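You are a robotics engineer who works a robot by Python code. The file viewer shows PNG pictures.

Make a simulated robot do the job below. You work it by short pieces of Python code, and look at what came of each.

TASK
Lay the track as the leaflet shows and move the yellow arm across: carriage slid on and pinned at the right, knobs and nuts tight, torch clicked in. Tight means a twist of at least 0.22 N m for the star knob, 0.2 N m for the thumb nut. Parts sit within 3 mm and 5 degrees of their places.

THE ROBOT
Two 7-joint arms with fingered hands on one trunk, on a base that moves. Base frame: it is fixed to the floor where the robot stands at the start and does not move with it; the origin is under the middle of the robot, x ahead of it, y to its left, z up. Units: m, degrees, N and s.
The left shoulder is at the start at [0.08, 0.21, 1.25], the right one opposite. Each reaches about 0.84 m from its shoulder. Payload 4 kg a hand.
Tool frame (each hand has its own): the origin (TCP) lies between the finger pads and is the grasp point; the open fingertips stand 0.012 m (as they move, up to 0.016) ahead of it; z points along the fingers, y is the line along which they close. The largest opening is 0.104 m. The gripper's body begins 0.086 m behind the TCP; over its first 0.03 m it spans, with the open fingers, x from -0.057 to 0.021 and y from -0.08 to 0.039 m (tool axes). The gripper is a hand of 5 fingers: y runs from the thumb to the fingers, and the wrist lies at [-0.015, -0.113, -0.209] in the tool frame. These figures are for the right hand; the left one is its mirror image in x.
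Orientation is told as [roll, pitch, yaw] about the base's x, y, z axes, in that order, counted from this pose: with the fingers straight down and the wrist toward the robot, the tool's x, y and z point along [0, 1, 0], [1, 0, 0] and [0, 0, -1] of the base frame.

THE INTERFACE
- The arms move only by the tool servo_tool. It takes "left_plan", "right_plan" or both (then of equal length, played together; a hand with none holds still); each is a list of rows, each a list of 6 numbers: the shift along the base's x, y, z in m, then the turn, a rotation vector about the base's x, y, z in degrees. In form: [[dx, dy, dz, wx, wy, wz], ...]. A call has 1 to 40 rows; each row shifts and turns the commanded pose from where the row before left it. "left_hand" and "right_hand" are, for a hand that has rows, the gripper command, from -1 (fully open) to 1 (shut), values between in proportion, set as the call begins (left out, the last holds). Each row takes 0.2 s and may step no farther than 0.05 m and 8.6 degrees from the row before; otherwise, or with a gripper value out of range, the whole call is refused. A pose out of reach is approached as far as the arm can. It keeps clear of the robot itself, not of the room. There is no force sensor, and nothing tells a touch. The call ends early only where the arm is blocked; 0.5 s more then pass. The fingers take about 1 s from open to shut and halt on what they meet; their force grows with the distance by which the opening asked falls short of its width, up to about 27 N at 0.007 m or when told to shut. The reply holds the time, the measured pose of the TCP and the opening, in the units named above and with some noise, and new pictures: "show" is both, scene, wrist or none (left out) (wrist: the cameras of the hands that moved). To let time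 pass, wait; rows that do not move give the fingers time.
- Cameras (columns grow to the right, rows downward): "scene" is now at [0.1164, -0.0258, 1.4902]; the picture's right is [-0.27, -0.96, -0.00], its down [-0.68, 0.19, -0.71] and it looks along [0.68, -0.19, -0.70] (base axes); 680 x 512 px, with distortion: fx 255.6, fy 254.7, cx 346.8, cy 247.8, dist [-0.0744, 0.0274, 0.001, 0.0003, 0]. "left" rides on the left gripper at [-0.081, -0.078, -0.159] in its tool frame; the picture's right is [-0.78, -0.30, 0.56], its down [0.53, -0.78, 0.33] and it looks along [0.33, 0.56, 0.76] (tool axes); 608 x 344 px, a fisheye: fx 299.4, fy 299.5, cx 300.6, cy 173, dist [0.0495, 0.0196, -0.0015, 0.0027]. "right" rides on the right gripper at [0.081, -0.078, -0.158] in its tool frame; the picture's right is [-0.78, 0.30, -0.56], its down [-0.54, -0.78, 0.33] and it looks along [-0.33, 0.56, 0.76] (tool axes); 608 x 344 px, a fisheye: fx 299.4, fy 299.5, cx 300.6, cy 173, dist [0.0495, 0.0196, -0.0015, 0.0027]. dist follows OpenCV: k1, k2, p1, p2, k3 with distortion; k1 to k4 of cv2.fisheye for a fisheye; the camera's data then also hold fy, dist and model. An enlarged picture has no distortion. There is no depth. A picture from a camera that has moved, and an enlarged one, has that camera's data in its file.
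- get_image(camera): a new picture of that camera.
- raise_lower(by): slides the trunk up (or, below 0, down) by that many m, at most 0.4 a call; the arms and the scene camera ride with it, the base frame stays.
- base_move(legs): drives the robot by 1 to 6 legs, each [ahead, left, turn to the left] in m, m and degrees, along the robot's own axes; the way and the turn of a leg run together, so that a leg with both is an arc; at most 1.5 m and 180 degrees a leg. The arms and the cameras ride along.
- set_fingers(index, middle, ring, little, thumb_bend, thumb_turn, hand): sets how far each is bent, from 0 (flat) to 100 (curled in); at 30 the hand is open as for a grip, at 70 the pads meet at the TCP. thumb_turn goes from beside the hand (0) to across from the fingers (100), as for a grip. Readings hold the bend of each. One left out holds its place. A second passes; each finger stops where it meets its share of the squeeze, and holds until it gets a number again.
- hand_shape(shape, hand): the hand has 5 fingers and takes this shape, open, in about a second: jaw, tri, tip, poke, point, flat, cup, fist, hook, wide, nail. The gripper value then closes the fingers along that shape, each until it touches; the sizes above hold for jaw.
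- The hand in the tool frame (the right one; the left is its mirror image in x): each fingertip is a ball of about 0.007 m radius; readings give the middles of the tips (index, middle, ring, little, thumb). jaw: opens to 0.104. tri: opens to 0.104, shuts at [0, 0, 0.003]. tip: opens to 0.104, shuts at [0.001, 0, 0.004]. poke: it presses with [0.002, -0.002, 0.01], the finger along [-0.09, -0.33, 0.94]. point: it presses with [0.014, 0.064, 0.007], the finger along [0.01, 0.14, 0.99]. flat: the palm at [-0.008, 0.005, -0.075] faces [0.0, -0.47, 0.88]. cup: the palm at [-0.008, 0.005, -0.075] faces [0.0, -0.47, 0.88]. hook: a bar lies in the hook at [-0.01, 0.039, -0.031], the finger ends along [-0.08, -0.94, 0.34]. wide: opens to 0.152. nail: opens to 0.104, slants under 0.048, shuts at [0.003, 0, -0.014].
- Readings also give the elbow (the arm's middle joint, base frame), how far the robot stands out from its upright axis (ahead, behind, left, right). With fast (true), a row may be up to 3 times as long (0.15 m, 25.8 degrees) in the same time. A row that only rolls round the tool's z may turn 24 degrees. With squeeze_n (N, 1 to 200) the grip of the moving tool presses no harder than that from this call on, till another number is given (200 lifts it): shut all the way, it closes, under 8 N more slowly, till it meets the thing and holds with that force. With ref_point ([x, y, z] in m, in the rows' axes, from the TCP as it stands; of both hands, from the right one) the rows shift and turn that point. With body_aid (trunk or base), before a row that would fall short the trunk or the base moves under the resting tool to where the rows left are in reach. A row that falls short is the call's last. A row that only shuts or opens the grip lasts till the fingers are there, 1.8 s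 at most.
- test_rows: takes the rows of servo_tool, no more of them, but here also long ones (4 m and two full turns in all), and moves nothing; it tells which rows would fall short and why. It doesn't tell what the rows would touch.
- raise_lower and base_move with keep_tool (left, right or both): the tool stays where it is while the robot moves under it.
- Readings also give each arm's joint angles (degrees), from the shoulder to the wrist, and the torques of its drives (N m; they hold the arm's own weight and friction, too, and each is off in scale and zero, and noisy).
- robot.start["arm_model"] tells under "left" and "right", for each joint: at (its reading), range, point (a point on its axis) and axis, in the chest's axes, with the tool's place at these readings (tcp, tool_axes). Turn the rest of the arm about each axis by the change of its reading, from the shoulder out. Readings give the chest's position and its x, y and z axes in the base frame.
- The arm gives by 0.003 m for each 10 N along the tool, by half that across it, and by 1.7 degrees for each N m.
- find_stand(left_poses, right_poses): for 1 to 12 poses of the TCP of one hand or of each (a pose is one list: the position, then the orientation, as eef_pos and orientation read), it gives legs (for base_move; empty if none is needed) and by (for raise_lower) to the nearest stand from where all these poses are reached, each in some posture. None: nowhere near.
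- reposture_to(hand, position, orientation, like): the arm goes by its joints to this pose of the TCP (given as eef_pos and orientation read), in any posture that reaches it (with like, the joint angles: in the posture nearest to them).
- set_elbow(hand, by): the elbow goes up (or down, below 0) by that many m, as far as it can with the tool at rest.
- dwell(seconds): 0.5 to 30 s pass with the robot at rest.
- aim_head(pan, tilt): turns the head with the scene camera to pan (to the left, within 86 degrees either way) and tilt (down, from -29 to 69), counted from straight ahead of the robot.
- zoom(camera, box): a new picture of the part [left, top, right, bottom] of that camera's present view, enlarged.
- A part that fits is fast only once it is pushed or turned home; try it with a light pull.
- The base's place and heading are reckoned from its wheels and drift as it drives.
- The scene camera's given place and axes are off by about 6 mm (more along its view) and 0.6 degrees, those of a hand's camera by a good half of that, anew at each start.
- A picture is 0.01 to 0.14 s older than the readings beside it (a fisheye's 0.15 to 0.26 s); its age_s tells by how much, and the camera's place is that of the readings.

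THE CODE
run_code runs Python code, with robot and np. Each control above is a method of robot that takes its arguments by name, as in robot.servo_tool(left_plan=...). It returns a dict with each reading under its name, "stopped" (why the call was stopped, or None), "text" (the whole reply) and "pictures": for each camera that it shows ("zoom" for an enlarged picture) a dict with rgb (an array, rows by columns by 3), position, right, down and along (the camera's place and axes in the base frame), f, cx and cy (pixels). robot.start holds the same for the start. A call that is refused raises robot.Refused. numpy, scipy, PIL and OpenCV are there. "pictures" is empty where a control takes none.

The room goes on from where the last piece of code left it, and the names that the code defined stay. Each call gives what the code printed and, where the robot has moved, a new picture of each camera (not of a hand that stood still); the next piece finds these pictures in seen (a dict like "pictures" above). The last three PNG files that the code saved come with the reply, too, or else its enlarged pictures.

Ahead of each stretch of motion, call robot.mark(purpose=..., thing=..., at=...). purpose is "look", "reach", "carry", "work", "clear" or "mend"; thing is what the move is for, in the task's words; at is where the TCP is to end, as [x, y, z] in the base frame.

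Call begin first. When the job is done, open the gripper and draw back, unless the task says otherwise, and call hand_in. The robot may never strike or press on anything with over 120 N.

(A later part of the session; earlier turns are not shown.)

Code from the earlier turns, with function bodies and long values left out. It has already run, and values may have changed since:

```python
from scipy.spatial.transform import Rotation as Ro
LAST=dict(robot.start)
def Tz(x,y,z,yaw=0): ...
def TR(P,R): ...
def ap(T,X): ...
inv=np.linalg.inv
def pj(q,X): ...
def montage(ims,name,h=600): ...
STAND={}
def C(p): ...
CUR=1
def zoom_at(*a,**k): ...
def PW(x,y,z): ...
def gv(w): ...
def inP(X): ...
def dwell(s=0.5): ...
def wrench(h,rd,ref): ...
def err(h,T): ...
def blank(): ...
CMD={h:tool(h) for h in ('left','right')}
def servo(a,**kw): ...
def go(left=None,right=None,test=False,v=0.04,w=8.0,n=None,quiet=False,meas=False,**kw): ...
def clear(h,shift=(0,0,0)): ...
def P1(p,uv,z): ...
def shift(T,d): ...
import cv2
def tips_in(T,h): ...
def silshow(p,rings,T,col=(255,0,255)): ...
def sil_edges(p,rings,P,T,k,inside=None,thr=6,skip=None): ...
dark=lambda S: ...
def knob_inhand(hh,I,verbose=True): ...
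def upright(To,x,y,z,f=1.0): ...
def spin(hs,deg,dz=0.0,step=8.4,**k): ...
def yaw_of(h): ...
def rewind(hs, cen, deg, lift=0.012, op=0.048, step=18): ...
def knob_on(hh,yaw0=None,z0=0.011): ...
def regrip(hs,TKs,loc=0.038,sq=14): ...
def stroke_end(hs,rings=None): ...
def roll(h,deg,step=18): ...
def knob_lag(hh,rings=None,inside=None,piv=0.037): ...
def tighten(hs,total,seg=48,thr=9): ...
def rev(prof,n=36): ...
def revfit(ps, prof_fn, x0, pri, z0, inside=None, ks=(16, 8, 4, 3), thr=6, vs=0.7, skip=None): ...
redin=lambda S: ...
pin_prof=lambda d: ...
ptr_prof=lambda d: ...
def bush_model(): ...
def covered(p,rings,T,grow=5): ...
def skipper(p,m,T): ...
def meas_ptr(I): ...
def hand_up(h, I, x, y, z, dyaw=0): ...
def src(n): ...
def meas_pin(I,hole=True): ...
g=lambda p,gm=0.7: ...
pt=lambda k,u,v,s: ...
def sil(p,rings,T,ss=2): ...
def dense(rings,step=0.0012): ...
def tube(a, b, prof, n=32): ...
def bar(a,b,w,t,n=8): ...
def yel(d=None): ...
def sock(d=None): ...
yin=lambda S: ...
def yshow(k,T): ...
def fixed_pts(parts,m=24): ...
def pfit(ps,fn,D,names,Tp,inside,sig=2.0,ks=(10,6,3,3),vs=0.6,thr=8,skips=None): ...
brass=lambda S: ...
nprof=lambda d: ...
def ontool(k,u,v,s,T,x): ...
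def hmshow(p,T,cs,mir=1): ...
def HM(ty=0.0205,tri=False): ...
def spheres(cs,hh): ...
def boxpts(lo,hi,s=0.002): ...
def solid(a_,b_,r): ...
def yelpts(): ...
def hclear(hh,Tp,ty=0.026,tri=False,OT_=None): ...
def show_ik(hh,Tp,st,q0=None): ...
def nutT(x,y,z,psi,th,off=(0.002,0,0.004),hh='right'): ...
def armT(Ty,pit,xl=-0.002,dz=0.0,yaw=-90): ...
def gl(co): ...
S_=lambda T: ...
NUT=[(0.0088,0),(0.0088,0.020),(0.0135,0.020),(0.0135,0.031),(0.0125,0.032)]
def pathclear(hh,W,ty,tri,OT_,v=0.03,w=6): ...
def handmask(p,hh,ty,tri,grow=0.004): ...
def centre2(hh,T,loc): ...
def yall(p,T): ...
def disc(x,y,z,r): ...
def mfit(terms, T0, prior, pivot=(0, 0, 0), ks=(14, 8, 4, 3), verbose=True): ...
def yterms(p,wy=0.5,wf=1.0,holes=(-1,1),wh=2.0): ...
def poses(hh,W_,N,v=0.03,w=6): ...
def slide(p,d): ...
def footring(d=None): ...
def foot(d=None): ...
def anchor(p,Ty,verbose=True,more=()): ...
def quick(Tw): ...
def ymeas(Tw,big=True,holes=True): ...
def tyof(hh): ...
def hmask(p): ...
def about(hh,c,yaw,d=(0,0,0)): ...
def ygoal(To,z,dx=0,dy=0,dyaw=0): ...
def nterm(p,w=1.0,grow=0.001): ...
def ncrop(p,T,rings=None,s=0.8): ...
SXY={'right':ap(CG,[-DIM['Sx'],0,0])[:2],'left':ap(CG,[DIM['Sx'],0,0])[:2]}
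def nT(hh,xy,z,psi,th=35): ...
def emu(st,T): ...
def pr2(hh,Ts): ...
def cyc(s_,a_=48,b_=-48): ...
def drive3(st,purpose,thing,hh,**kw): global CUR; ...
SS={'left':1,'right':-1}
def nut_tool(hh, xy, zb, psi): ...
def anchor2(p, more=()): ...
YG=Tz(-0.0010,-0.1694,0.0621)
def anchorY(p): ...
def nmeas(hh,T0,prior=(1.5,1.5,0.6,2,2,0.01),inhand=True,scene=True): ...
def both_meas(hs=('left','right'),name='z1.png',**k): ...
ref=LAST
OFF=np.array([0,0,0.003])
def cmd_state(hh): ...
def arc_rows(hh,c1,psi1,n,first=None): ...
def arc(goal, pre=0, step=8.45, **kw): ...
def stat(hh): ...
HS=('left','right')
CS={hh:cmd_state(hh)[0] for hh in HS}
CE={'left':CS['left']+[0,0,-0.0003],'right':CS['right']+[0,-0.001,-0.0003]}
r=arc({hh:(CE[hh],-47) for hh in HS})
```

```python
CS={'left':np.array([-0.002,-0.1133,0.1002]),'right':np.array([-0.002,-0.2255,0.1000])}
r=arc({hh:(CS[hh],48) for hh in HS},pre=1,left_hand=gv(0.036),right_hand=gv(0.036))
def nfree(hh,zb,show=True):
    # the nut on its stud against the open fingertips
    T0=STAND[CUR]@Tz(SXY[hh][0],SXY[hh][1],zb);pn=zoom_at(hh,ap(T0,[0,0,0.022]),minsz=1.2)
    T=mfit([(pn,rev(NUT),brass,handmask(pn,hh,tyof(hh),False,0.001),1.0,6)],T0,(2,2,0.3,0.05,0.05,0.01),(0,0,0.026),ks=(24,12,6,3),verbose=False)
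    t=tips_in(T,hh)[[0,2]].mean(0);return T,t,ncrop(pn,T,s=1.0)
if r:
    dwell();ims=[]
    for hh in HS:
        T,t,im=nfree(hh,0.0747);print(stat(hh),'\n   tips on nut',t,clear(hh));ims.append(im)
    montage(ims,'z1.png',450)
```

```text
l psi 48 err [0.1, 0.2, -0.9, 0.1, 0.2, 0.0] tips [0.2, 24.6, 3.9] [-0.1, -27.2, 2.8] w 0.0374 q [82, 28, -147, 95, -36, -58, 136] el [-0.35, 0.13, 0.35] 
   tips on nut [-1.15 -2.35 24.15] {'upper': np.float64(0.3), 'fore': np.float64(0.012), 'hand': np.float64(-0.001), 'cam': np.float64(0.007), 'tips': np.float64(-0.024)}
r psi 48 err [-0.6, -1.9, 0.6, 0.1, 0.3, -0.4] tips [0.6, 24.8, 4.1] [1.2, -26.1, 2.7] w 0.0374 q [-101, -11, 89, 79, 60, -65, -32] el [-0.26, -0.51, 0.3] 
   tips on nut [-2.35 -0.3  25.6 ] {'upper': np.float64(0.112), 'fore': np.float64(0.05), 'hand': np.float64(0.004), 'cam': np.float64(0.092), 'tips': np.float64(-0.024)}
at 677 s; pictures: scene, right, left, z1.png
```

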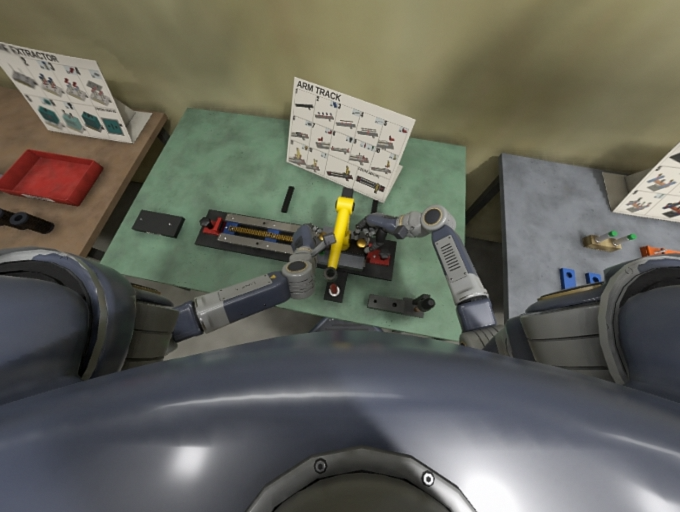

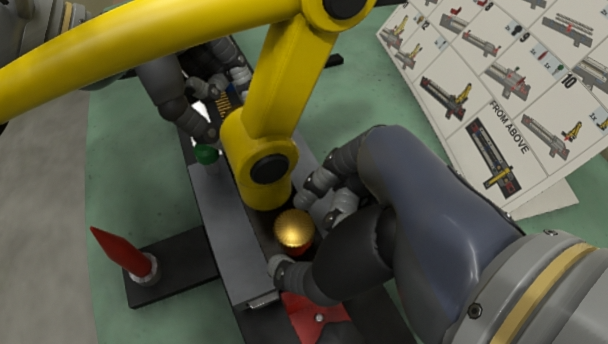

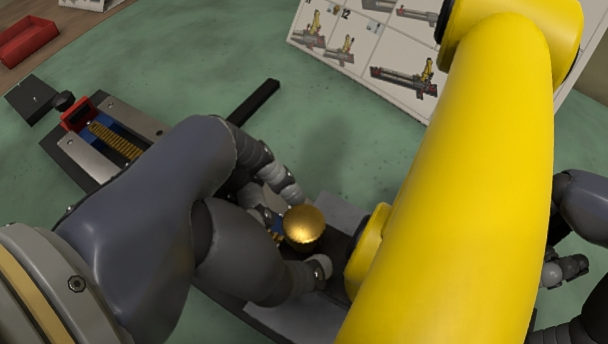

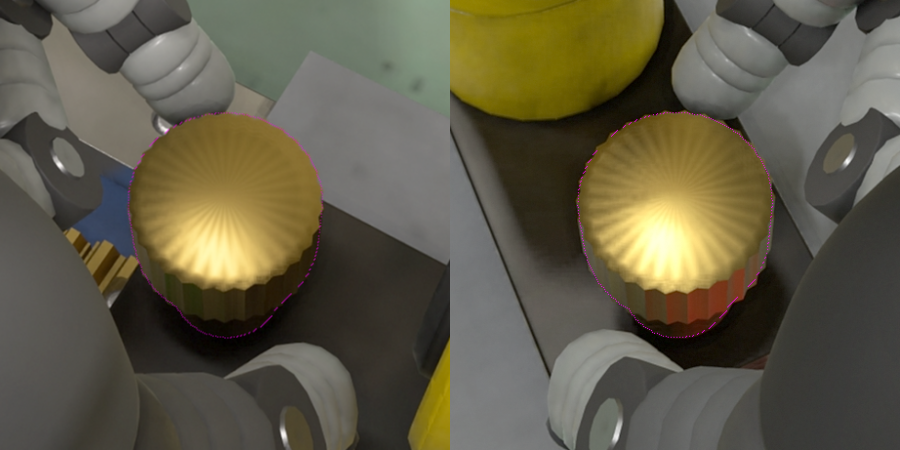

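```python
ZB={hh:0.0747 for hh in HS};TURN={hh:89 for hh in HS};PS0,PS1=47.3,-47.3
CS['left']+=[0.0003,0.0012,0.0010];CS['right']+=[0.0018,-0.0002,0]
DE={'left':np.array([0.0,-0.0012,-0.0012]),'right':np.array([-0.0008,-0.0022,-0.0008])}
def stroke(hs,sq=14,psi1=None,first=False):
    psi1=PS1 if psi1 is None else psi1
    if first: servo({hh+'_plan':arc_rows(hh,CS[hh],cmd_state(hh)[1],1) for hh in hs})
    p0={hh:cmd_state(hh)[1] for hh in hs}
    r=arc({hh:(CS[hh]+DE[hh]*(p0[hh]-psi1)/95,psi1) for hh in hs},pre=1,squeeze_n=sq,**{hh+'_hand':1 for hh in hs})
    if r is None: return None
    for hh in hs: TURN[hh]+=p0[hh]-psi1;print(LAST['t'],stat(hh),'tau',LAST[hh+'_joint torques'][4:],'turn',round(TURN[hh]))
    return r
def back(hs,dz=0.00033):
    for hh in hs: ZB[hh]=max(ZB[hh]-dz,0.070);CS[hh]=CS[hh]-[0,0,dz if ZB[hh]>0.070 else 0]
    r=arc({hh:(CS[hh],PS0) for hh in hs},pre=1,**{hh+'_hand':gv(0.036) for hh in hs});ims=[]
    if r is None: return None
    for hh in hs:
        T,t,im=nfree(hh,ZB[hh]);ft=np.array(LAST[hh+'_fingertips']);ym=(ft[0,1]+ft[4,1])/2*1000;ps_=np.radians(cmd_state(hh)[1]);t=t-ym*np.array([np.cos(ps_),np.sin(ps_),0])
        CS[hh]=CS[hh]-0.5*(t-[0,0,25.7])/1000;ims.append(im);print('     back',hh[0],'tips on nut',t.round(1),'err',err(hh,CMD[hh]).round(1).tolist(),'q1',LAST[hh+'_joint angles'][0])
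    return ims
ims=[]
for i in range(3):
    if stroke(HS,first=(i==0)) is None: break
    im=back(HS)
    if im is None: break
    ims+=im
montage(ims,'z1.png',300)
```

```text
682.1 l psi -47 err [-0.7, 1.9, 0.4, -0.2, -0.1, 0.1] tips [0.2, 17.1, 3.8] [-0.8, -18.8, 2.3] w 0.0213 q [38, 63, -128, 62, -27, 40, 115] el [-0.16, 0.18, 0.47] tau [0.55, 0.21, -0.25] turn 184
682.1 r psi -47 err [-1.2, 0.0, -1.0, 0.1, -0.4, 0.0] tips [0.3, 16.0, 4.1] [1.3, -18.2, 3.8] w 0.0212 q [20, -24, -51, 89, -69, -52, 128] el [-0.39, -0.44, 0.33] tau [-0.07, -0.55, -0.06] turn 184
     back l tips on nut [-1.3  0.3 28.2] err [-1.4, 0.7, 2.4, 0.1, -0.1, -0.2] q1 84.0
     back r tips on nut [ 0.3  0.2 24.7] err [-0.4, -1.7, -0.4, 0.1, 0.3, -0.2] q1 -76.1
690.4 l psi -47 err [0.5, 2.3, 1.6, -0.1, 0.0, 0.1] tips [-0.2, 17.1, 4.2] [-1.3, -18.0, 2.8] w 0.0216 q [38, 63, -129, 62, -27, 40, 115] el [-0.17, 0.18, 0.47] tau [0.18, 0.12, -0.29] turn 279
690.4 r psi -47 err [-1.4, -0.9, -0.4, -0.2, -0.3, -0.1] tips [0.6, 17.0, 4.6] [0.4, -17.7, 2.1] w 0.0228 q [21, -24, -52, 88, -70, -52, 128] el [-0.39, -0.44, 0.33] tau [-0.47, -0.51, 0.08] turn 279
     back l tips on nut [ 0.1 -0.5 24.8] err [-0.9, 0.1, 0.2, 0.2, 0.2, 0.0] q1 83.2
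     back r tips on nut [-0.1 -0.5 25.4] err [-0.8, -2.8, 0.1, 0.2, -0.0, 0.0] q1 -76.3
698.9 l psi -47 err [-0.9, 2.4, 0.8, -0.4, -0.2, 0.2] tips [0.2, 17.1, 4.4] [-1.5, -18.3, 3.7] w 0.0211 q [38, 63, -128, 62, -26, 40, 114] el [-0.16, 0.18, 0.47] tau [0.71, -0.22, -0.23] turn 373
698.9 r psi -47 err [2.1, -1.9, -0.8, 0.0, -0.3, 0.1] tips [1.6, 17.4, 3.7] [1.2, -18.0, 2.0] w 0.0222 q [23, -25, -52, 89, -71, -51, 127] el [-0.4, -0.43, 0.33] tau [-0.16, -0.59, 0.0] turn 373
     back l tips on nut [ 0.3  0.8 26.2] err [-1.1, 0.3, 1.2, 0.1, 0.1, 0.0] q1 83.3
     back r tips on nut [-2.1  1.6 24. ] err [-0.1, -1.5, -1.6, 0.2, -0.2, -0.2] q1 -76.4
at 703 s; pictures: scene, z1.png
```

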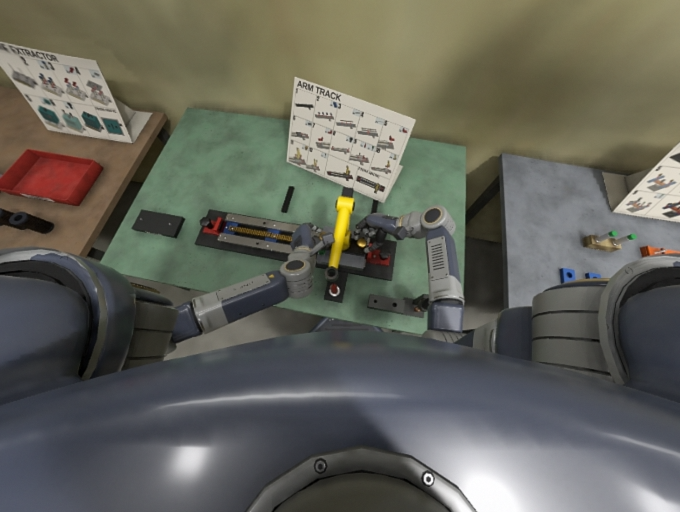

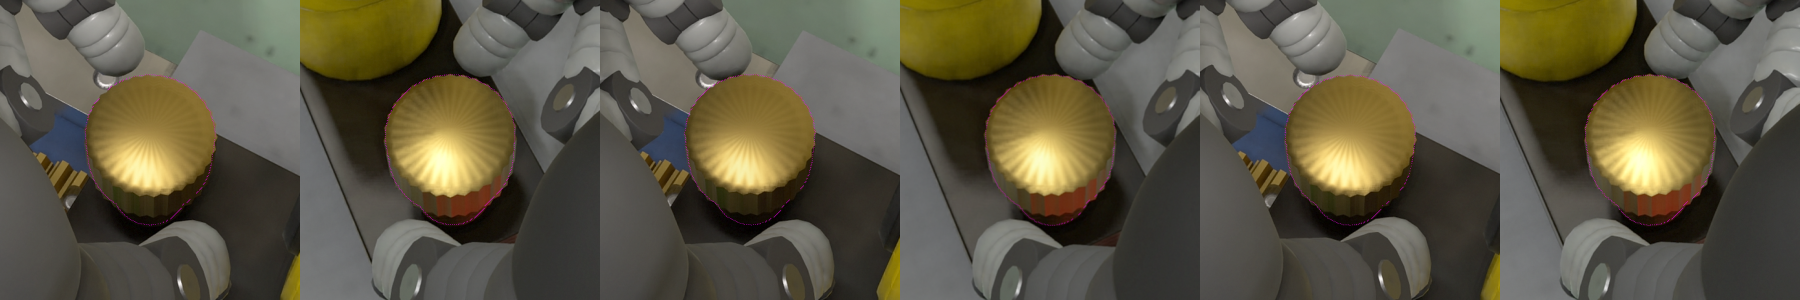

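```python
def nheight(hh,zb):
    Tw=STAND[CUR]@YG;s_=SS[hh];T0=STAND[CUR]@Tz(SXY[hh][0],SXY[hh][1],zb)
    pa=zoom_at(hh,ap(Tw,[[-0.03,s_*0.075,0.0],[0.03,s_*0.075,0.0],[0.03,s_*0.0,0.0],[-0.035,s_*0.0,0.0],[0,0,0.07]]));_,d=anchorY(pa)
    p0=zoom_at(hh,ap(T0,[0,0,0.022]),minsz=1.2);pn=slide(p0,d)
    T=mfit([(pn,rev(NUT),brass,handmask(p0,hh,tyof(hh),False,0.001),1.0,6)],T0,(0.1,0.1,3,0.01,0.01,0.01),(0,0,0.026),ks=(24,12,6,3),verbose=False)
    print(hh,(inP(T[:3,3])*1000-np.r_[SXY[hh]*1000,0]).round(2));return ncrop(pn,T,s=0.8)
dwell()
ims=[nheight(hh,ZB[hh]) for hh in HS];print(clear('right'),stat('right'))
pz=zoom_at('scene',PW(0,-0.228,0.085));Tz_=STAND[CUR]@Tz(*SXY['right'],ZB['right']);ims.append(ncrop(pz,Tz_,s=1.0))
montage(ims,'z1.png',550)
```

```text
anchor [0. 0. 0.] left [-0.17  0.36 72.57]
anchor [0.67 0.81 0.03] right [ 0.25 -0.13 73.9 ]
{'upper': np.float64(0.105), 'fore': np.float64(0.044), 'hand': np.float64(0.006), 'cam': np.float64(0.092), 'tips': np.float64(-0.022)} r psi 47 err [0.3, -3.0, -1.5, 0.2, -0.0, -0.2] tips [0.7, 25.3, 3.9] [0.6, -26.0, 3.0] w 0.0363 q [-76, 4, 82, 79, 46, -76, -42] el [-0.28, -0.42, 0.3]
at 704 s; pictures: scene, z1.png
```

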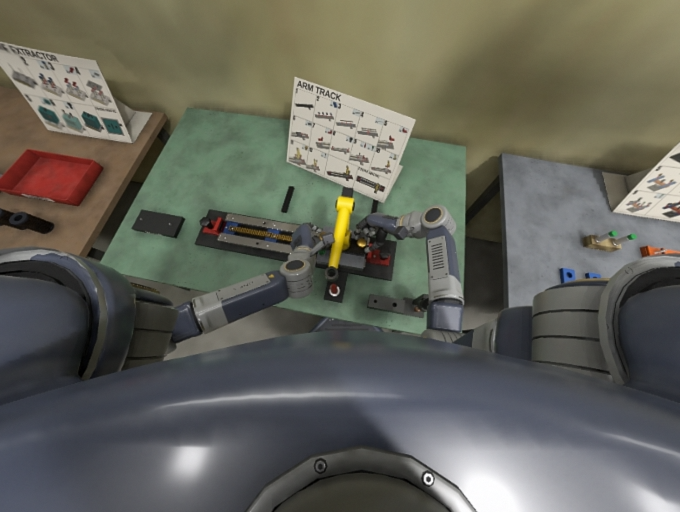

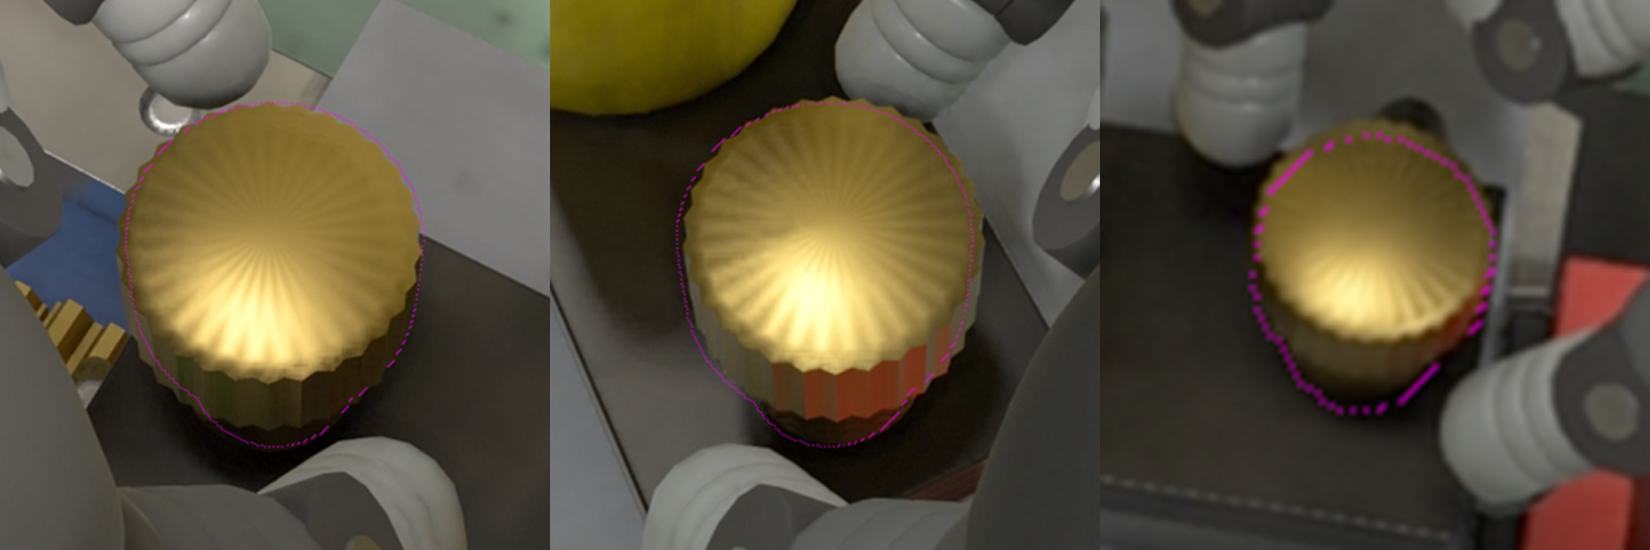

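```python
r=servo({hh+'_plan':[[0.]*6] for hh in HS},left_hand=1,right_hand=1,squeeze_n=14);ref=LAST
P0={hh:zoom_at(hh,PW(*SXY[hh],0.095),minsz=1.6) for hh in HS};S0=zoom_at('scene',PW(0,-0.17,0.09));z0={hh:inP(LAST[hh+'_eef_pos'])[2] for hh in HS}
r=servo({hh+'_plan':[[0,0,0.002,0,0,0]]*2 for hh in HS});dwell()
P1_={hh:zoom_at(hh,PW(*SXY[hh],0.095),minsz=1.6) for hh in HS};S1=zoom_at('scene',PW(0,-0.17,0.09))
for hh in HS: print(hh,'rose',round((inP(LAST[hh+'_eef_pos'])[2]-z0[hh])*1000,1),wrench(hh,LAST,ref)[0].round(1),stat(hh))
def cr(p,X,w=70):
    c_=pj(C(p),np.array([X]))[0];return cv2.getRectSubPix(g(p),(2*w,2*w),(float(c_[0]),float(c_[1])))
montage([g(P0['left']),g(P1_['left']),g(P0['right']),g(P1_['right'])],'z1.png',450)
montage([cr(S0,PW(0,-0.228,0.09)),cr(S1,PW(0,-0.228,0.09))],'z2.png',500)
```

```text
left rose 1.2 [ 4.7 -2.7 -9.9] l psi 47 err [0.1, -0.4, -2.1, 0.1, 0.3, -0.1] tips [0.1, 18.4, 4.2] [-0.5, -17.9, 2.3] w 0.0193 q [79, 30, -145, 96, -35, -58, 137] el [-0.34, 0.13, 0.35]
right rose 0.8 [-10.5  -0.1  -5.8] r psi 47 err [0.2, -1.0, -4.8, -0.1, 0.1, -0.1] tips [0.5, 18.0, 4.1] [-0.7, -18.3, 2.9] w 0.0217 q [-76, 4, 82, 79, 46, -76, -41] el [-0.28, -0.43, 0.3]
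at 706 s; pictures: scene, right, left, z1.png, z2.png
```

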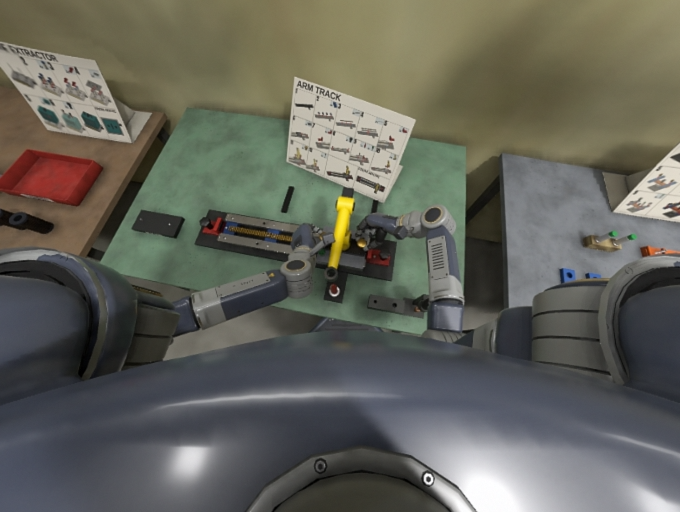

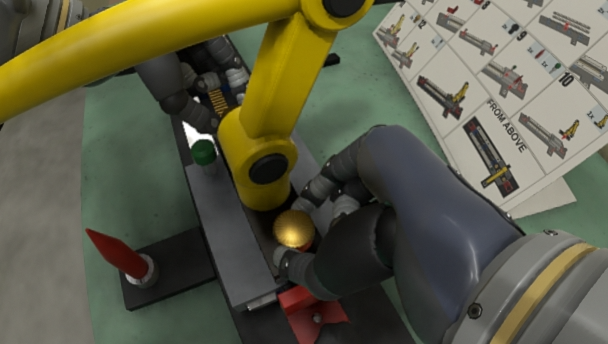

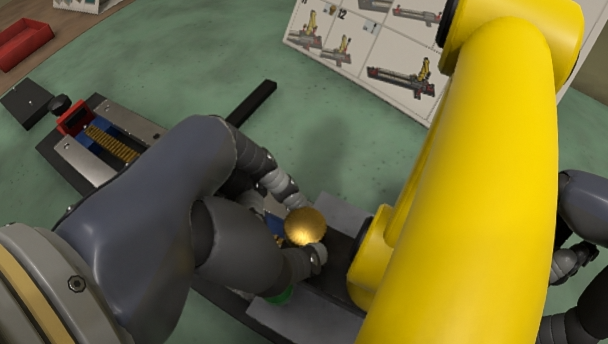

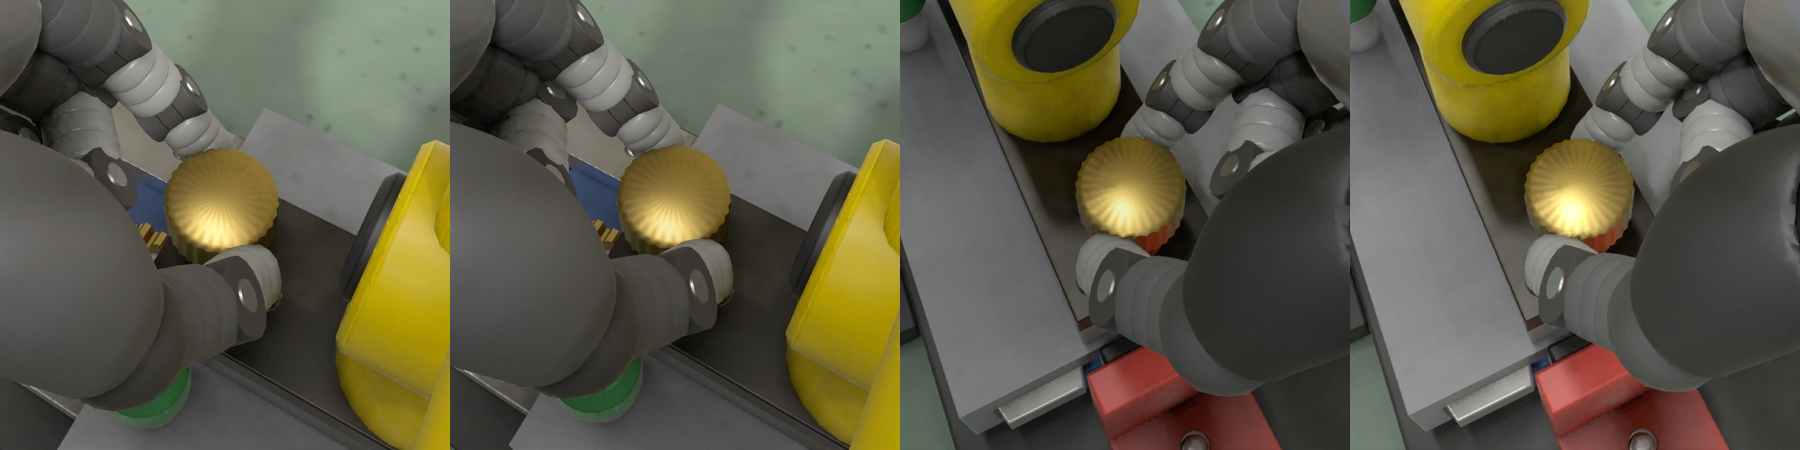

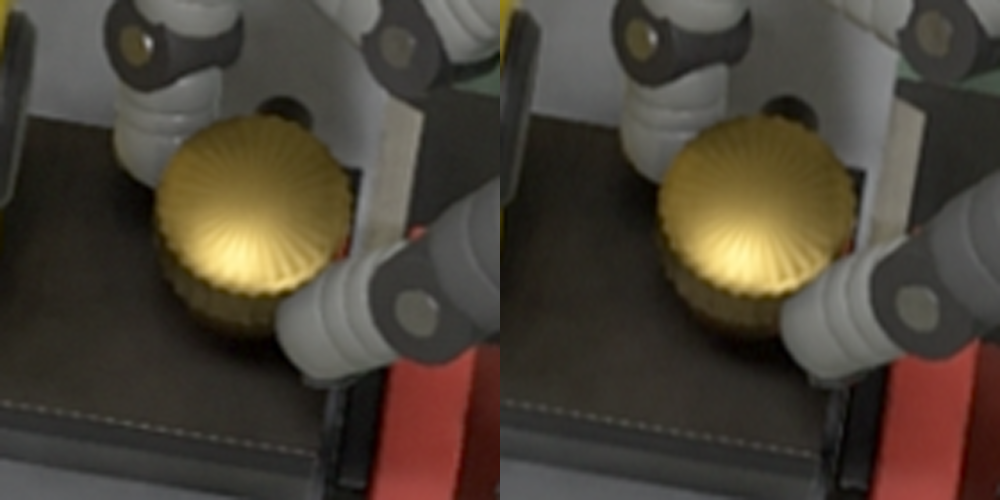

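```python
def back(hs,dz=0.00033,gain=0.25):
    for hh in hs: ZB[hh]=max(ZB[hh]-dz,0.070);CS[hh]=CS[hh]-[0,0,dz if ZB[hh]>0.070 else 0]
    r=arc({hh:(CS[hh],PS0) for hh in hs},pre=1,**{hh+'_hand':gv(0.036) for hh in hs});ims=[]
    if r is None: return None
    for hh in hs:
        T,t,im=nfree(hh,ZB[hh]);ft=np.array(LAST[hh+'_fingertips']);ym=(ft[0,1]+ft[4,1])/2*1000;ps_=np.radians(cmd_state(hh)[1]);t=t-ym*np.array([np.cos(ps_),np.sin(ps_),0])
        CS[hh]=CS[hh]-gain*np.clip(t-[0,0,25.7],-3,3)/1000;ims.append(im);print('     back',hh[0],'tips on nut',t.round(1),'err',err(hh,CMD[hh]).round(1).tolist(),'q1',LAST[hh+'_joint angles'][0],'fore',clear(hh)['fore'])
    return ims
def cycles(n,hs=HS,first=False,sq=14):
    ims=[]
    for i in range(n):
        if stroke(hs,sq=sq,first=(first and i==0)) is None: break
        im=back(hs)
        if im is None: break
        ims+=im
    montage(ims[-6:],'z1.png',300)
cycles(5,first=True)
```

```text
710.6 l psi -47 err [0.2, 2.3, 1.6, -0.4, 0.1, 0.1] tips [-1.5, 17.8, 4.3] [-1.5, -17.3, 3.3] w 0.0204 q [39, 62, -126, 62, -31, 41, 116] el [-0.17, 0.18, 0.47] tau [0.75, 0.24, -0.34] turn 468
710.6 r psi -47 err [-0.0, -1.4, -1.2, -0.1, -0.1, 0.2] tips [-0.2, 15.5, 4.7] [0.9, -19.0, 3.0] w 0.0216 q [21, -25, -51, 88, -70, -51, 128] el [-0.4, -0.44, 0.33] tau [-0.35, -0.96, -0.01] turn 468
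     back l tips on nut [-0.9 -0.2 24.4] err [0.4, 0.2, -0.1, 0.1, 0.1, 0.1] q1 79.8 fore 0.013
     back r tips on nut [-0.1 -2.4 23.6] err [-0.6, -4.7, -2.2, 0.2, -0.2, 0.0] q1 -100.8 fore 0.047
718.9 l psi -47 err [0.6, 3.6, 1.5, -0.2, 0.1, 0.1] tips [-0.3, 17.9, 3.9] [-0.3, -16.5, 2.7] w 0.0234 q [39, 62, -126, 62, -31, 41, 117] el [-0.17, 0.18, 0.47] tau [0.87, 0.53, -0.21] turn 563
718.9 r psi -47 err [-1.6, -2.4, -1.2, -0.4, 0.1, -0.2] tips [1.4, 16.0, 4.7] [0.8, -17.6, 2.3] w 0.0204 q [22, -24, -52, 88, -70, -52, 127] el [-0.4, -0.43, 0.33] tau [-0.86, -0.59, 0.17] turn 563
     back l tips on nut [-0.8 -0.4 26.6] err [1.7, 1.6, 1.6, 0.0, -0.3, -0.1] q1 79.3 fore 0.013
     back r tips on nut [-0.7 -1.  24.2] err [-0.0, -2.5, -2.4, 0.1, -0.0, -0.3] q1 -71.5 fore 0.045
727.6 l psi -47 err [1.1, 1.7, 2.1, -0.2, 0.1, 0.1] tips [0.3, 16.7, 3.6] [0.4, -18.6, 2.8] w 0.0217 q [39, 62, -126, 62, -31, 41, 117] el [-0.17, 0.18, 0.47] tau [0.43, 0.61, -0.34] turn 657
727.6 r psi -47 err [-0.4, -0.3, -1.7, -0.1, -0.3, -0.1] tips [0.3, 16.7, 4.0] [-0.1, -18.0, 2.7] w 0.0204 q [20, -23, -51, 88, -69, -53, 128] el [-0.39, -0.44, 0.33] tau [-0.54, -0.41, 0.04] turn 657
     back l tips on nut [-0.5  0.7 25.7] err [-1.0, 0.3, 0.4, 0.3, 0.2, 0.1] q1 80.7 fore 0.012
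     back r tips on nut [-0.7 -0.3 24.8] err [0.0, -2.9, -2.1, 0.4, -0.1, 0.0] q1 -67.0 fore 0.044
736.4 l psi -47 err [0.1, 2.2, 2.1, -0.1, 0.1, -0.2] tips [-0.8, 17.9, 4.0] [0.7, -18.7, 3.2] w 0.0207 q [38, 62, -127, 62, -30, 41, 116] el [-0.17, 0.18, 0.47] tau [0.78, 1.01, -0.16] turn 752
736.4 r psi -47 err [0.8, -2.1, -1.6, -0.1, -0.1, 0.0] tips [-0.1, 15.5, 4.1] [1.4, -18.7, 2.5] w 0.0179 q [18, -23, -51, 88, -68, -54, 129] el [-0.39, -0.44, 0.33] tau [-0.62, 0.21, 0.17] turn 752
     back l tips on nut [-1.1 -0.  26.1] err [-1.2, 0.8, 1.5, 0.1, 0.2, 0.0] q1 81.0 fore 0.012
     back r tips on nut [ 0.8  0.2 23.4] err [0.9, -2.8, -3.0, 0.3, -0.1, -0.1] q1 -71.0 fore 0.045
745.5 l psi -47 err [-0.4, 1.9, 2.4, -0.3, -0.3, -0.1] tips [-0.3, 17.8, 4.0] [-0.6, -18.1, 2.0] w 0.0212 q [39, 62, -127, 62, -30, 41, 116] el [-0.17, 0.18, 0.47] tau [0.7, 0.48, -0.28] turn 846
745.5 r psi -47 err [0.5, -1.8, -3.1, -0.0, 0.1, -0.1] tips [1.0, 16.3, 4.5] [0.8, -18.9, 3.2] w 0.0186 q [18, -23, -51, 88, -68, -54, 128] el [-0.39, -0.44, 0.33] tau [-0.27, 0.05, 0.05] turn 846
     back l tips on nut [-0.5  0.9 26.4] err [-0.8, 0.6, 1.9, 0.1, 0.0, 0.1] q1 81.4 fore 0.012
     back r tips on nut [ 0.6  0.6 25. ] err [-0.4, -3.5, -3.1, 0.1, -0.0, 0.0] q1 -64.2 fore 0.043
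at 750 s; pictures: scene, right, left, z1.png
```

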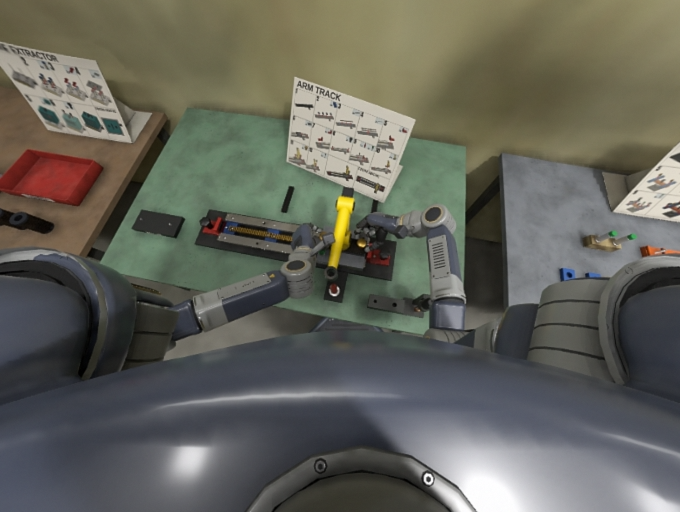

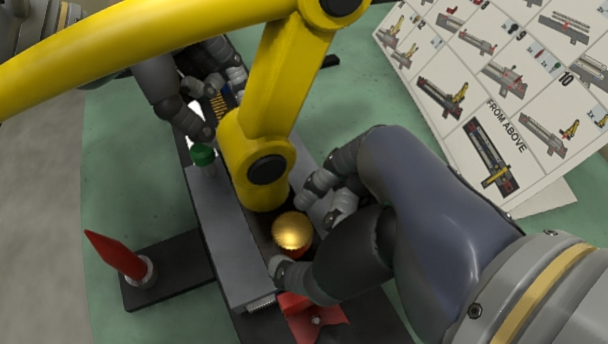

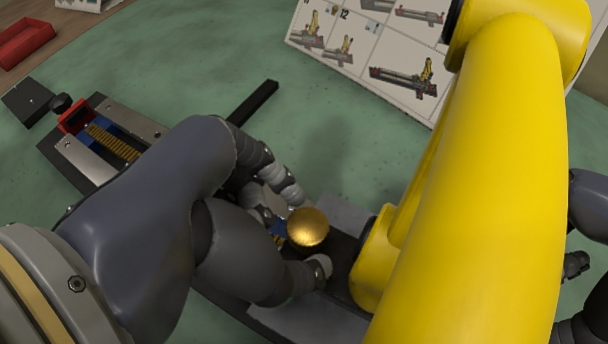

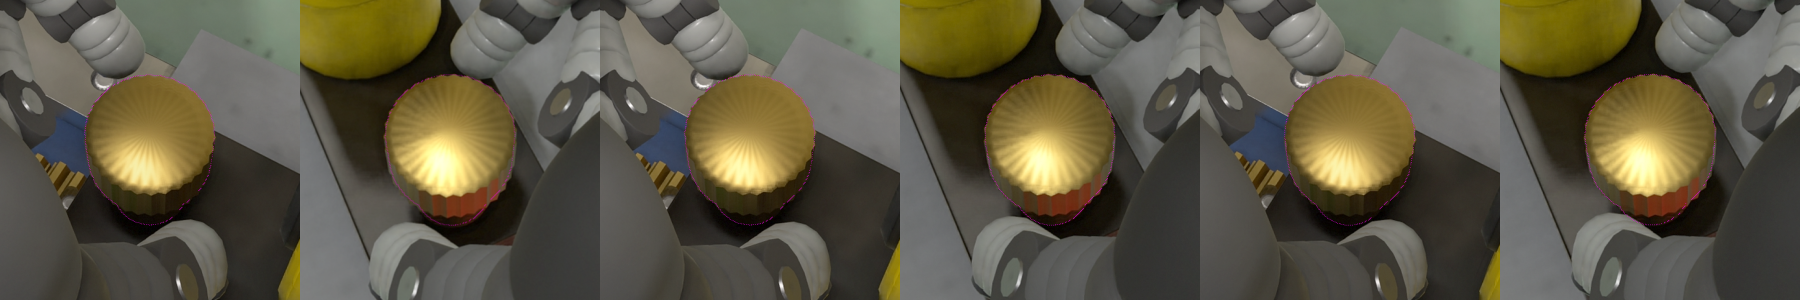

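```python
dwell()
def ownmask(p,hh,grow=0.001): return handmask(p,hh,tyof(hh),False,grow)
def anchorY(p):
    Tw=STAND[CUR]@YG;m=ownmask(p,p['cam'],0.004) if p['cam']!='scene' else hmask(p)
    T=mfit([(p,yel(),yin,m,1.0,8)],Tw,(2.5,2.5,0.15,0.01,0.01,0.01),ks=(14,8,4,3),verbose=False);d=T[:3,3]-Tw[:3,3]
    print('anchor',(d@STAND[CUR][:3,:3]*1000).round(2),end=' ');return slide(p,d),d
def topc(p,T):
    # centre of the radial pattern on the nut's top
    c_=pj(C(p),ap(T,[[0,0,0.032]]))[0];R_=np.linalg.norm(pj(C(p),ap(T,[[0.0135,0,0.032]]))[0]-c_);im=cv2.GaussianBlur(p['rgb'].astype(np.float32).sum(2),(0,0),0.8)
    hp=im-cv2.GaussianBlur(im,(0,0),max(R_/22,1.5));gx=cv2.Sobel(hp,cv2.CV_32F,1,0);gy=cv2.Sobel(hp,cv2.CV_32F,0,1);yy,xx=np.mgrid[:im.shape[0],:im.shape[1]]
    for it in range(4):
        r_=np.hypot(xx-c_[0],yy-c_[1]);m=(r_>0.2*R_)&(r_<0.7*R_);G_=np.c_[gx[m],gy[m]];P_=np.c_[xx[m],yy[m]];n_=np.linalg.norm(G_,axis=1)+1e-6;w=np.minimum(n_,np.percentile(n_,70))**2/n_**2
        e=((P_-c_)*G_).sum(1)/n_/r_[m];w=w/(1+(e/0.2)**2);A_=(G_*w[:,None]).T@G_;c_=np.linalg.solve(A_,(G_*w[:,None]).T@(G_*P_).sum(1))
    return c_
def nheight(hh,zb):
    Tw=STAND[CUR]@YG;s_=SS[hh];T0=STAND[CUR]@Tz(SXY[hh][0],SXY[hh][1],zb)
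    pa=zoom_at(hh,ap(Tw,[[-0.03,s_*0.075,0.0],[0.03,s_*0.075,0.0],[0.03,s_*0.0,0.0],[-0.035,s_*0.0,0.0],[0,0,0.07]]));_,d=anchorY(pa)
    p0=zoom_at(hh,ap(T0,[0,0,0.022]),minsz=1.2);pn=slide(p0,d)
    T=mfit([(pn,rev(NUT),brass,ownmask(p0,hh),1.0,6)],T0,(2,2,4,0.01,0.01,0.01),(0,0,0.026),ks=(24,12,6,3),verbose=False)
    u=topc(pn,T);o=inP(C(pn)['position']);X=P1(pn,u,zb+0.032);dr=(X-o)/(X-o)[2];zz=((SXY[hh]-X[:2])@dr[:2])/(dr[:2]@dr[:2])
    print(hh,'outline fit',(inP(T[:3,3])*1000-np.r_[SXY[hh]*1000,0]).round(2),'by top centre z',round((zb+zz)*1000,2),'across',round(np.cross(dr[:2]/np.linalg.norm(dr[:2]),X[:2]-SXY[hh])*1000,2))
    im=silshow(dict(pn,rgb=g(pn)),rev(NUT),T);cv2.circle(im,(int(round(u[0])),int(round(u[1]))),2,(0,0,255),-1);return im
ims=[nheight(hh,ZB[hh]) for hh in HS];print(ZB,CS)
S2=zoom_at('scene',PW(0,-0.17,0.09))
montage(ims,'z1.png',600);montage([cr(S0,PW(0,-0.228,0.09),50),cr(S2,PW(0,-0.228,0.09),50)],'z2.png',600)
```

```text
anchor [0. 0. 0.] left outline fit [-0.33 -0.18 74.2 ] by top centre z 72.74 across -0.1
anchor [-0.05 -0.24  0.09] right outline fit [ 0.41 -0.33 73.6 ] by top centre z 72.94 across 0.28
{'left': 0.07206000000000003, 'right': 0.07206000000000003} {'left': array([-0.0003, -0.1127,  0.0973]), 'right': array([ 0.0008, -0.2256,  0.1008])}
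at 750 s; pictures: scene, z1.png, z2.png
```

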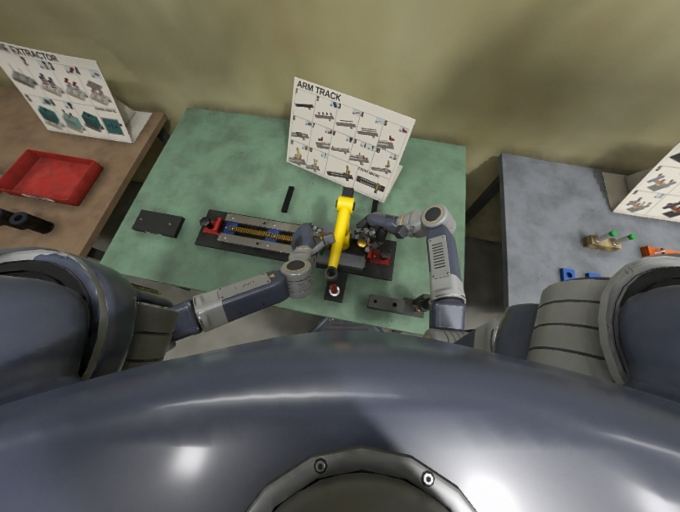

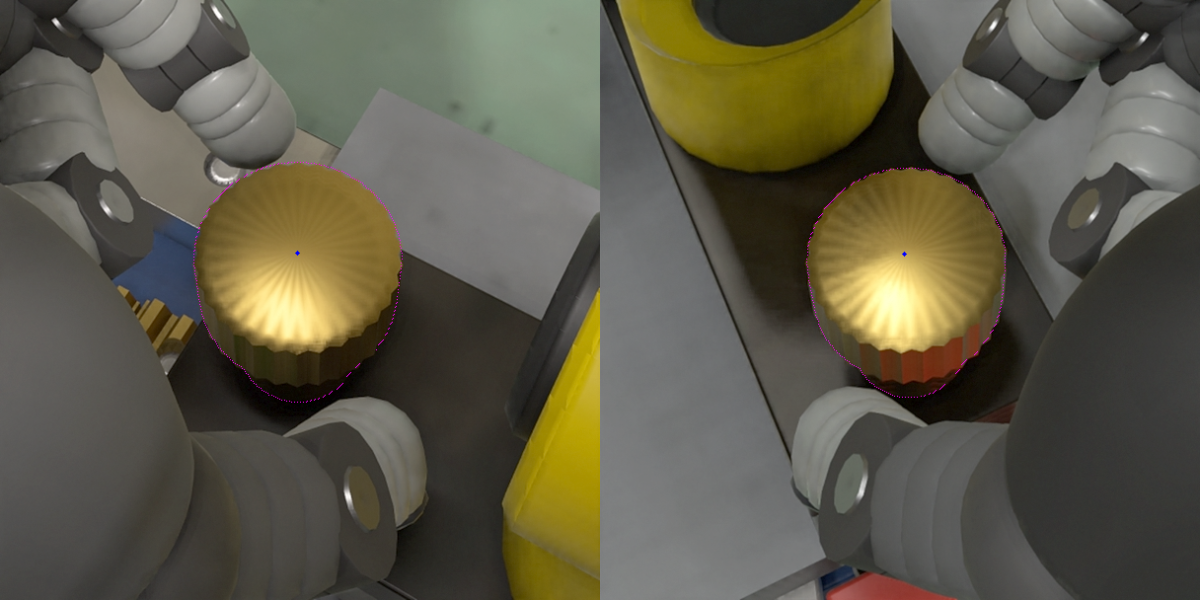

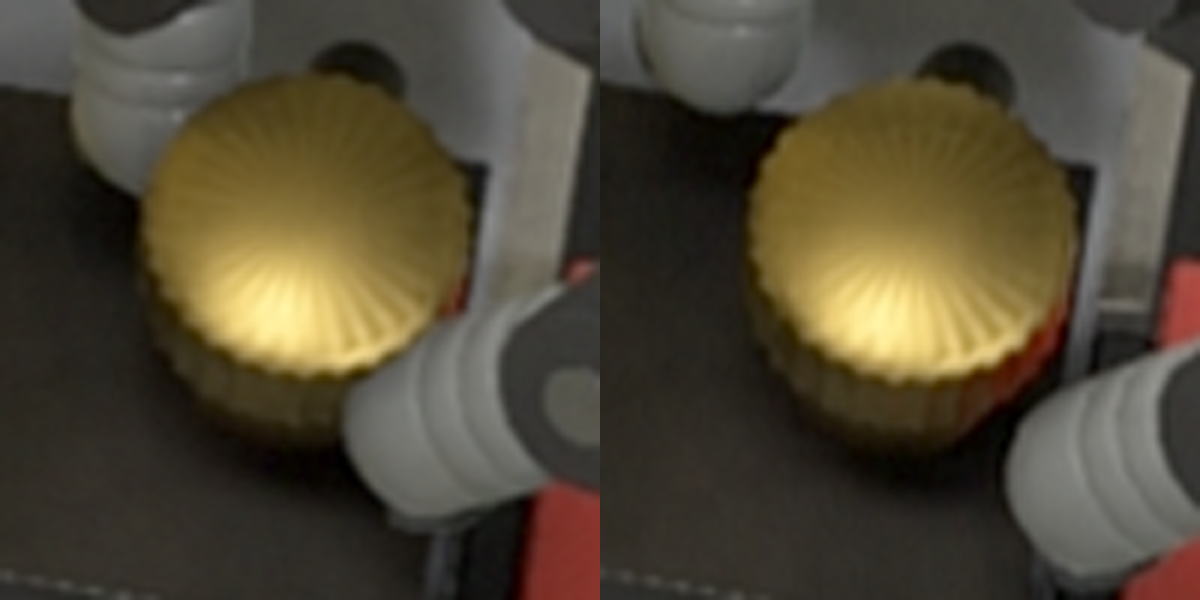

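```python
ZB={'left':0.0728,'right':0.0729};CS['right']+=[0,0,0.0010]
def binding(hh):
    t=np.array(LAST[hh+'_fingertips'])*1000;return abs(t[0,0]-t[4,0])>3.5 or err(hh,CMD[hh])[5]>0.45
def cycles(n,hs=HS,first=False,sq=14):
    ims=[]
    for i in range(n):
        if stroke(hs,sq=sq,first=(first and i==0)) is None: break
        if any(binding(hh) for hh in hs): print('binding',[binding(hh) for hh in hs]);break
        im=back(hs,dz=0.00026)
        if im is None: break
        ims+=im
    if ims: montage(ims[-6:],'z1.png',300)
    else: blank()
cycles(6,first=True)
```

```text
754.8 l psi -47 err [-0.5, 2.6, 2.9, -0.2, -0.2, 0.1] tips [-0.2, 17.1, 3.6] [0.2, -18.1, 3.0] w 0.0207 q [38, 62, -127, 62, -29, 41, 116] el [-0.16, 0.18, 0.47] tau [0.89, 0.35, -0.36] turn 941
754.8 r psi -47 err [-0.5, -1.0, -1.8, -0.2, -0.1, 0.1] tips [0.1, 17.5, 3.6] [0.0, -18.8, 2.7] w 0.0216 q [22, -25, -52, 89, -70, -51, 127] el [-0.4, -0.43, 0.33] tau [-0.18, -0.25, -0.01] turn 941
     back l tips on nut [-0.3  0.8 26.1] err [0.6, 0.4, 2.6, -0.1, -0.1, 0.1] q1 81.8 fore 0.014
     back r tips on nut [ 0.6  0.4 25. ] err [1.4, -3.0, -3.0, 0.3, -0.1, -0.2] q1 -73.3 fore 0.045
763.1 l psi -47 err [-0.6, 3.0, 3.3, -0.2, -0.1, -0.3] tips [0.2, 17.0, 3.5] [-1.0, -17.5, 3.2] w 0.0215 q [38, 62, -128, 62, -28, 41, 115] el [-0.16, 0.18, 0.47] tau [0.72, 0.46, -0.26] turn 1036
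763.1 r psi -47 err [-0.6, -0.8, -2.8, -0.2, -0.1, 0.1] tips [1.0, 16.4, 3.7] [1.0, -18.2, 3.4] w 0.0210 q [18, -23, -50, 88, -68, -53, 128] el [-0.39, -0.44, 0.32] tau [-0.26, -0.2, 0.03] turn 1036
     back l tips on nut [-0.8  0.2 25.8] err [-0.3, 0.0, 2.1, -0.2, 0.1, -0.1] q1 83.4 fore 0.012
     back r tips on nut [-0.9  1.1 24.2] err [-0.4, -1.7, -4.4, 0.2, 0.1, 0.1] q1 -73.2 fore 0.046
771.4 l psi -47 err [-0.1, 2.2, 2.1, -0.1, 0.2, -0.2] tips [0.2, 16.9, 3.7] [-0.8, -18.3, 3.3] w 0.0211 q [37, 63, -128, 61, -26, 41, 114] el [-0.16, 0.18, 0.48] tau [0.73, 0.24, -0.26] turn 1130
771.4 r psi -47 err [-1.0, -1.4, -4.4, -0.2, -0.1, -0.1] tips [0.6, 16.8, 3.4] [-0.5, -17.8, 2.6] w 0.0215 q [20, -23, -51, 88, -69, -53, 128] el [-0.39, -0.44, 0.33] tau [-0.36, -0.44, 0.0] turn 1130
     back l tips on nut [-0.6  0.4 25.4] err [-0.9, -0.8, 1.4, 0.3, 0.0, -0.1] q1 84.0 fore 0.011
     back r tips on nut [-0.6  1.5 24.3] err [0.4, -2.0, -5.0, 0.2, -0.0, 0.1] q1 -74.6 fore 0.047
780.6 l psi -47 err [-0.9, 0.9, 3.0, -0.1, -0.2, 0.3] tips [-0.8, 15.8, 4.0] [-1.5, -18.2, 3.8] w 0.0219 q [37, 63, -129, 62, -26, 40, 115] el [-0.16, 0.18, 0.47] tau [1.2, 0.29, -0.13] turn 1225
780.6 r psi -47 err [-0.6, 0.1, -4.8, -0.2, -0.2, -0.3] tips [0.1, 16.7, 3.5] [-0.7, -19.0, 2.7] w 0.0208 q [20, -24, -51, 88, -69, -52, 128] el [-0.39, -0.44, 0.33] tau [-0.32, -0.64, 0.04] turn 1225
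     back l tips on nut [-0.3 -0.9 25.4] err [0.0, 0.3, 2.0, 0.1, 0.0, 0.0] q1 84.3 fore 0.012
     back r tips on nut [ 0.5 -0.7 25.4] err [0.0, -2.0, -3.9, 0.1, -0.0, -0.1] q1 -70.1 fore 0.046
789.5 l psi -47 err [0.4, 0.5, 3.5, -0.2, -0.1, 0.1] tips [-1.1, 17.0, 3.8] [-1.2, -18.8, 3.3] w 0.0220 q [37, 63, -129, 62, -26, 40, 114] el [-0.16, 0.18, 0.48] tau [1.18, 0.73, -0.13] turn 1319
789.5 r psi -47 err [-0.5, -1.4, -5.0, -0.1, 0.0, -0.3] tips [1.0, 17.2, 4.1] [1.2, -18.5, 3.8] w 0.0226 q [21, -24, -51, 88, -70, -52, 128] el [-0.39, -0.44, 0.33] tau [-0.35, -0.37, 0.01] turn 1319
     back l tips on nut [-0.3  0.6 26.6] err [-1.3, -1.3, 3.0, 0.1, 0.0, 0.0] q1 81.1 fore 0.012
     back r tips on nut [-0.3  1.2 24. ] err [-0.1, -2.3, -5.5, 0.1, -0.0, -0.1] q1 -74.2 fore 0.046
797.8 l psi -47 err [-1.4, 1.7, 4.2, -0.3, 0.0, -0.1] tips [0.1, 16.6, 3.0] [-1.1, -19.1, 3.1] w 0.0231 q [38, 62, -127, 61, -29, 41, 116] el [-0.16, 0.18, 0.47] tau [0.96, 0.25, -0.27] turn 1414
797.8 r psi -47 err [-0.3, 0.3, -5.9, -0.2, -0.3, -0.2] tips [1.0, 16.7, 3.9] [-0.8, -17.9, 3.5] w 0.0217 q [22, -24, -52, 88, -70, -52, 128] el [-0.4, -0.43, 0.33] tau [-0.76, -0.49, 0.13] turn 1414
     back l tips on nut [ 0.1 -0.6 26.4] err [-0.3, -1.0, 3.0, -0.3, -0.2, 0.1] q1 83.0 fore 0.011
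     back r tips on nut [ 0.3  1.2 23.6] err [0.2, -2.7, -6.5, 0.1, 0.1, -0.2] q1 -73.1 fore 0.047
at 802 s; pictures: scene, z1.png
```

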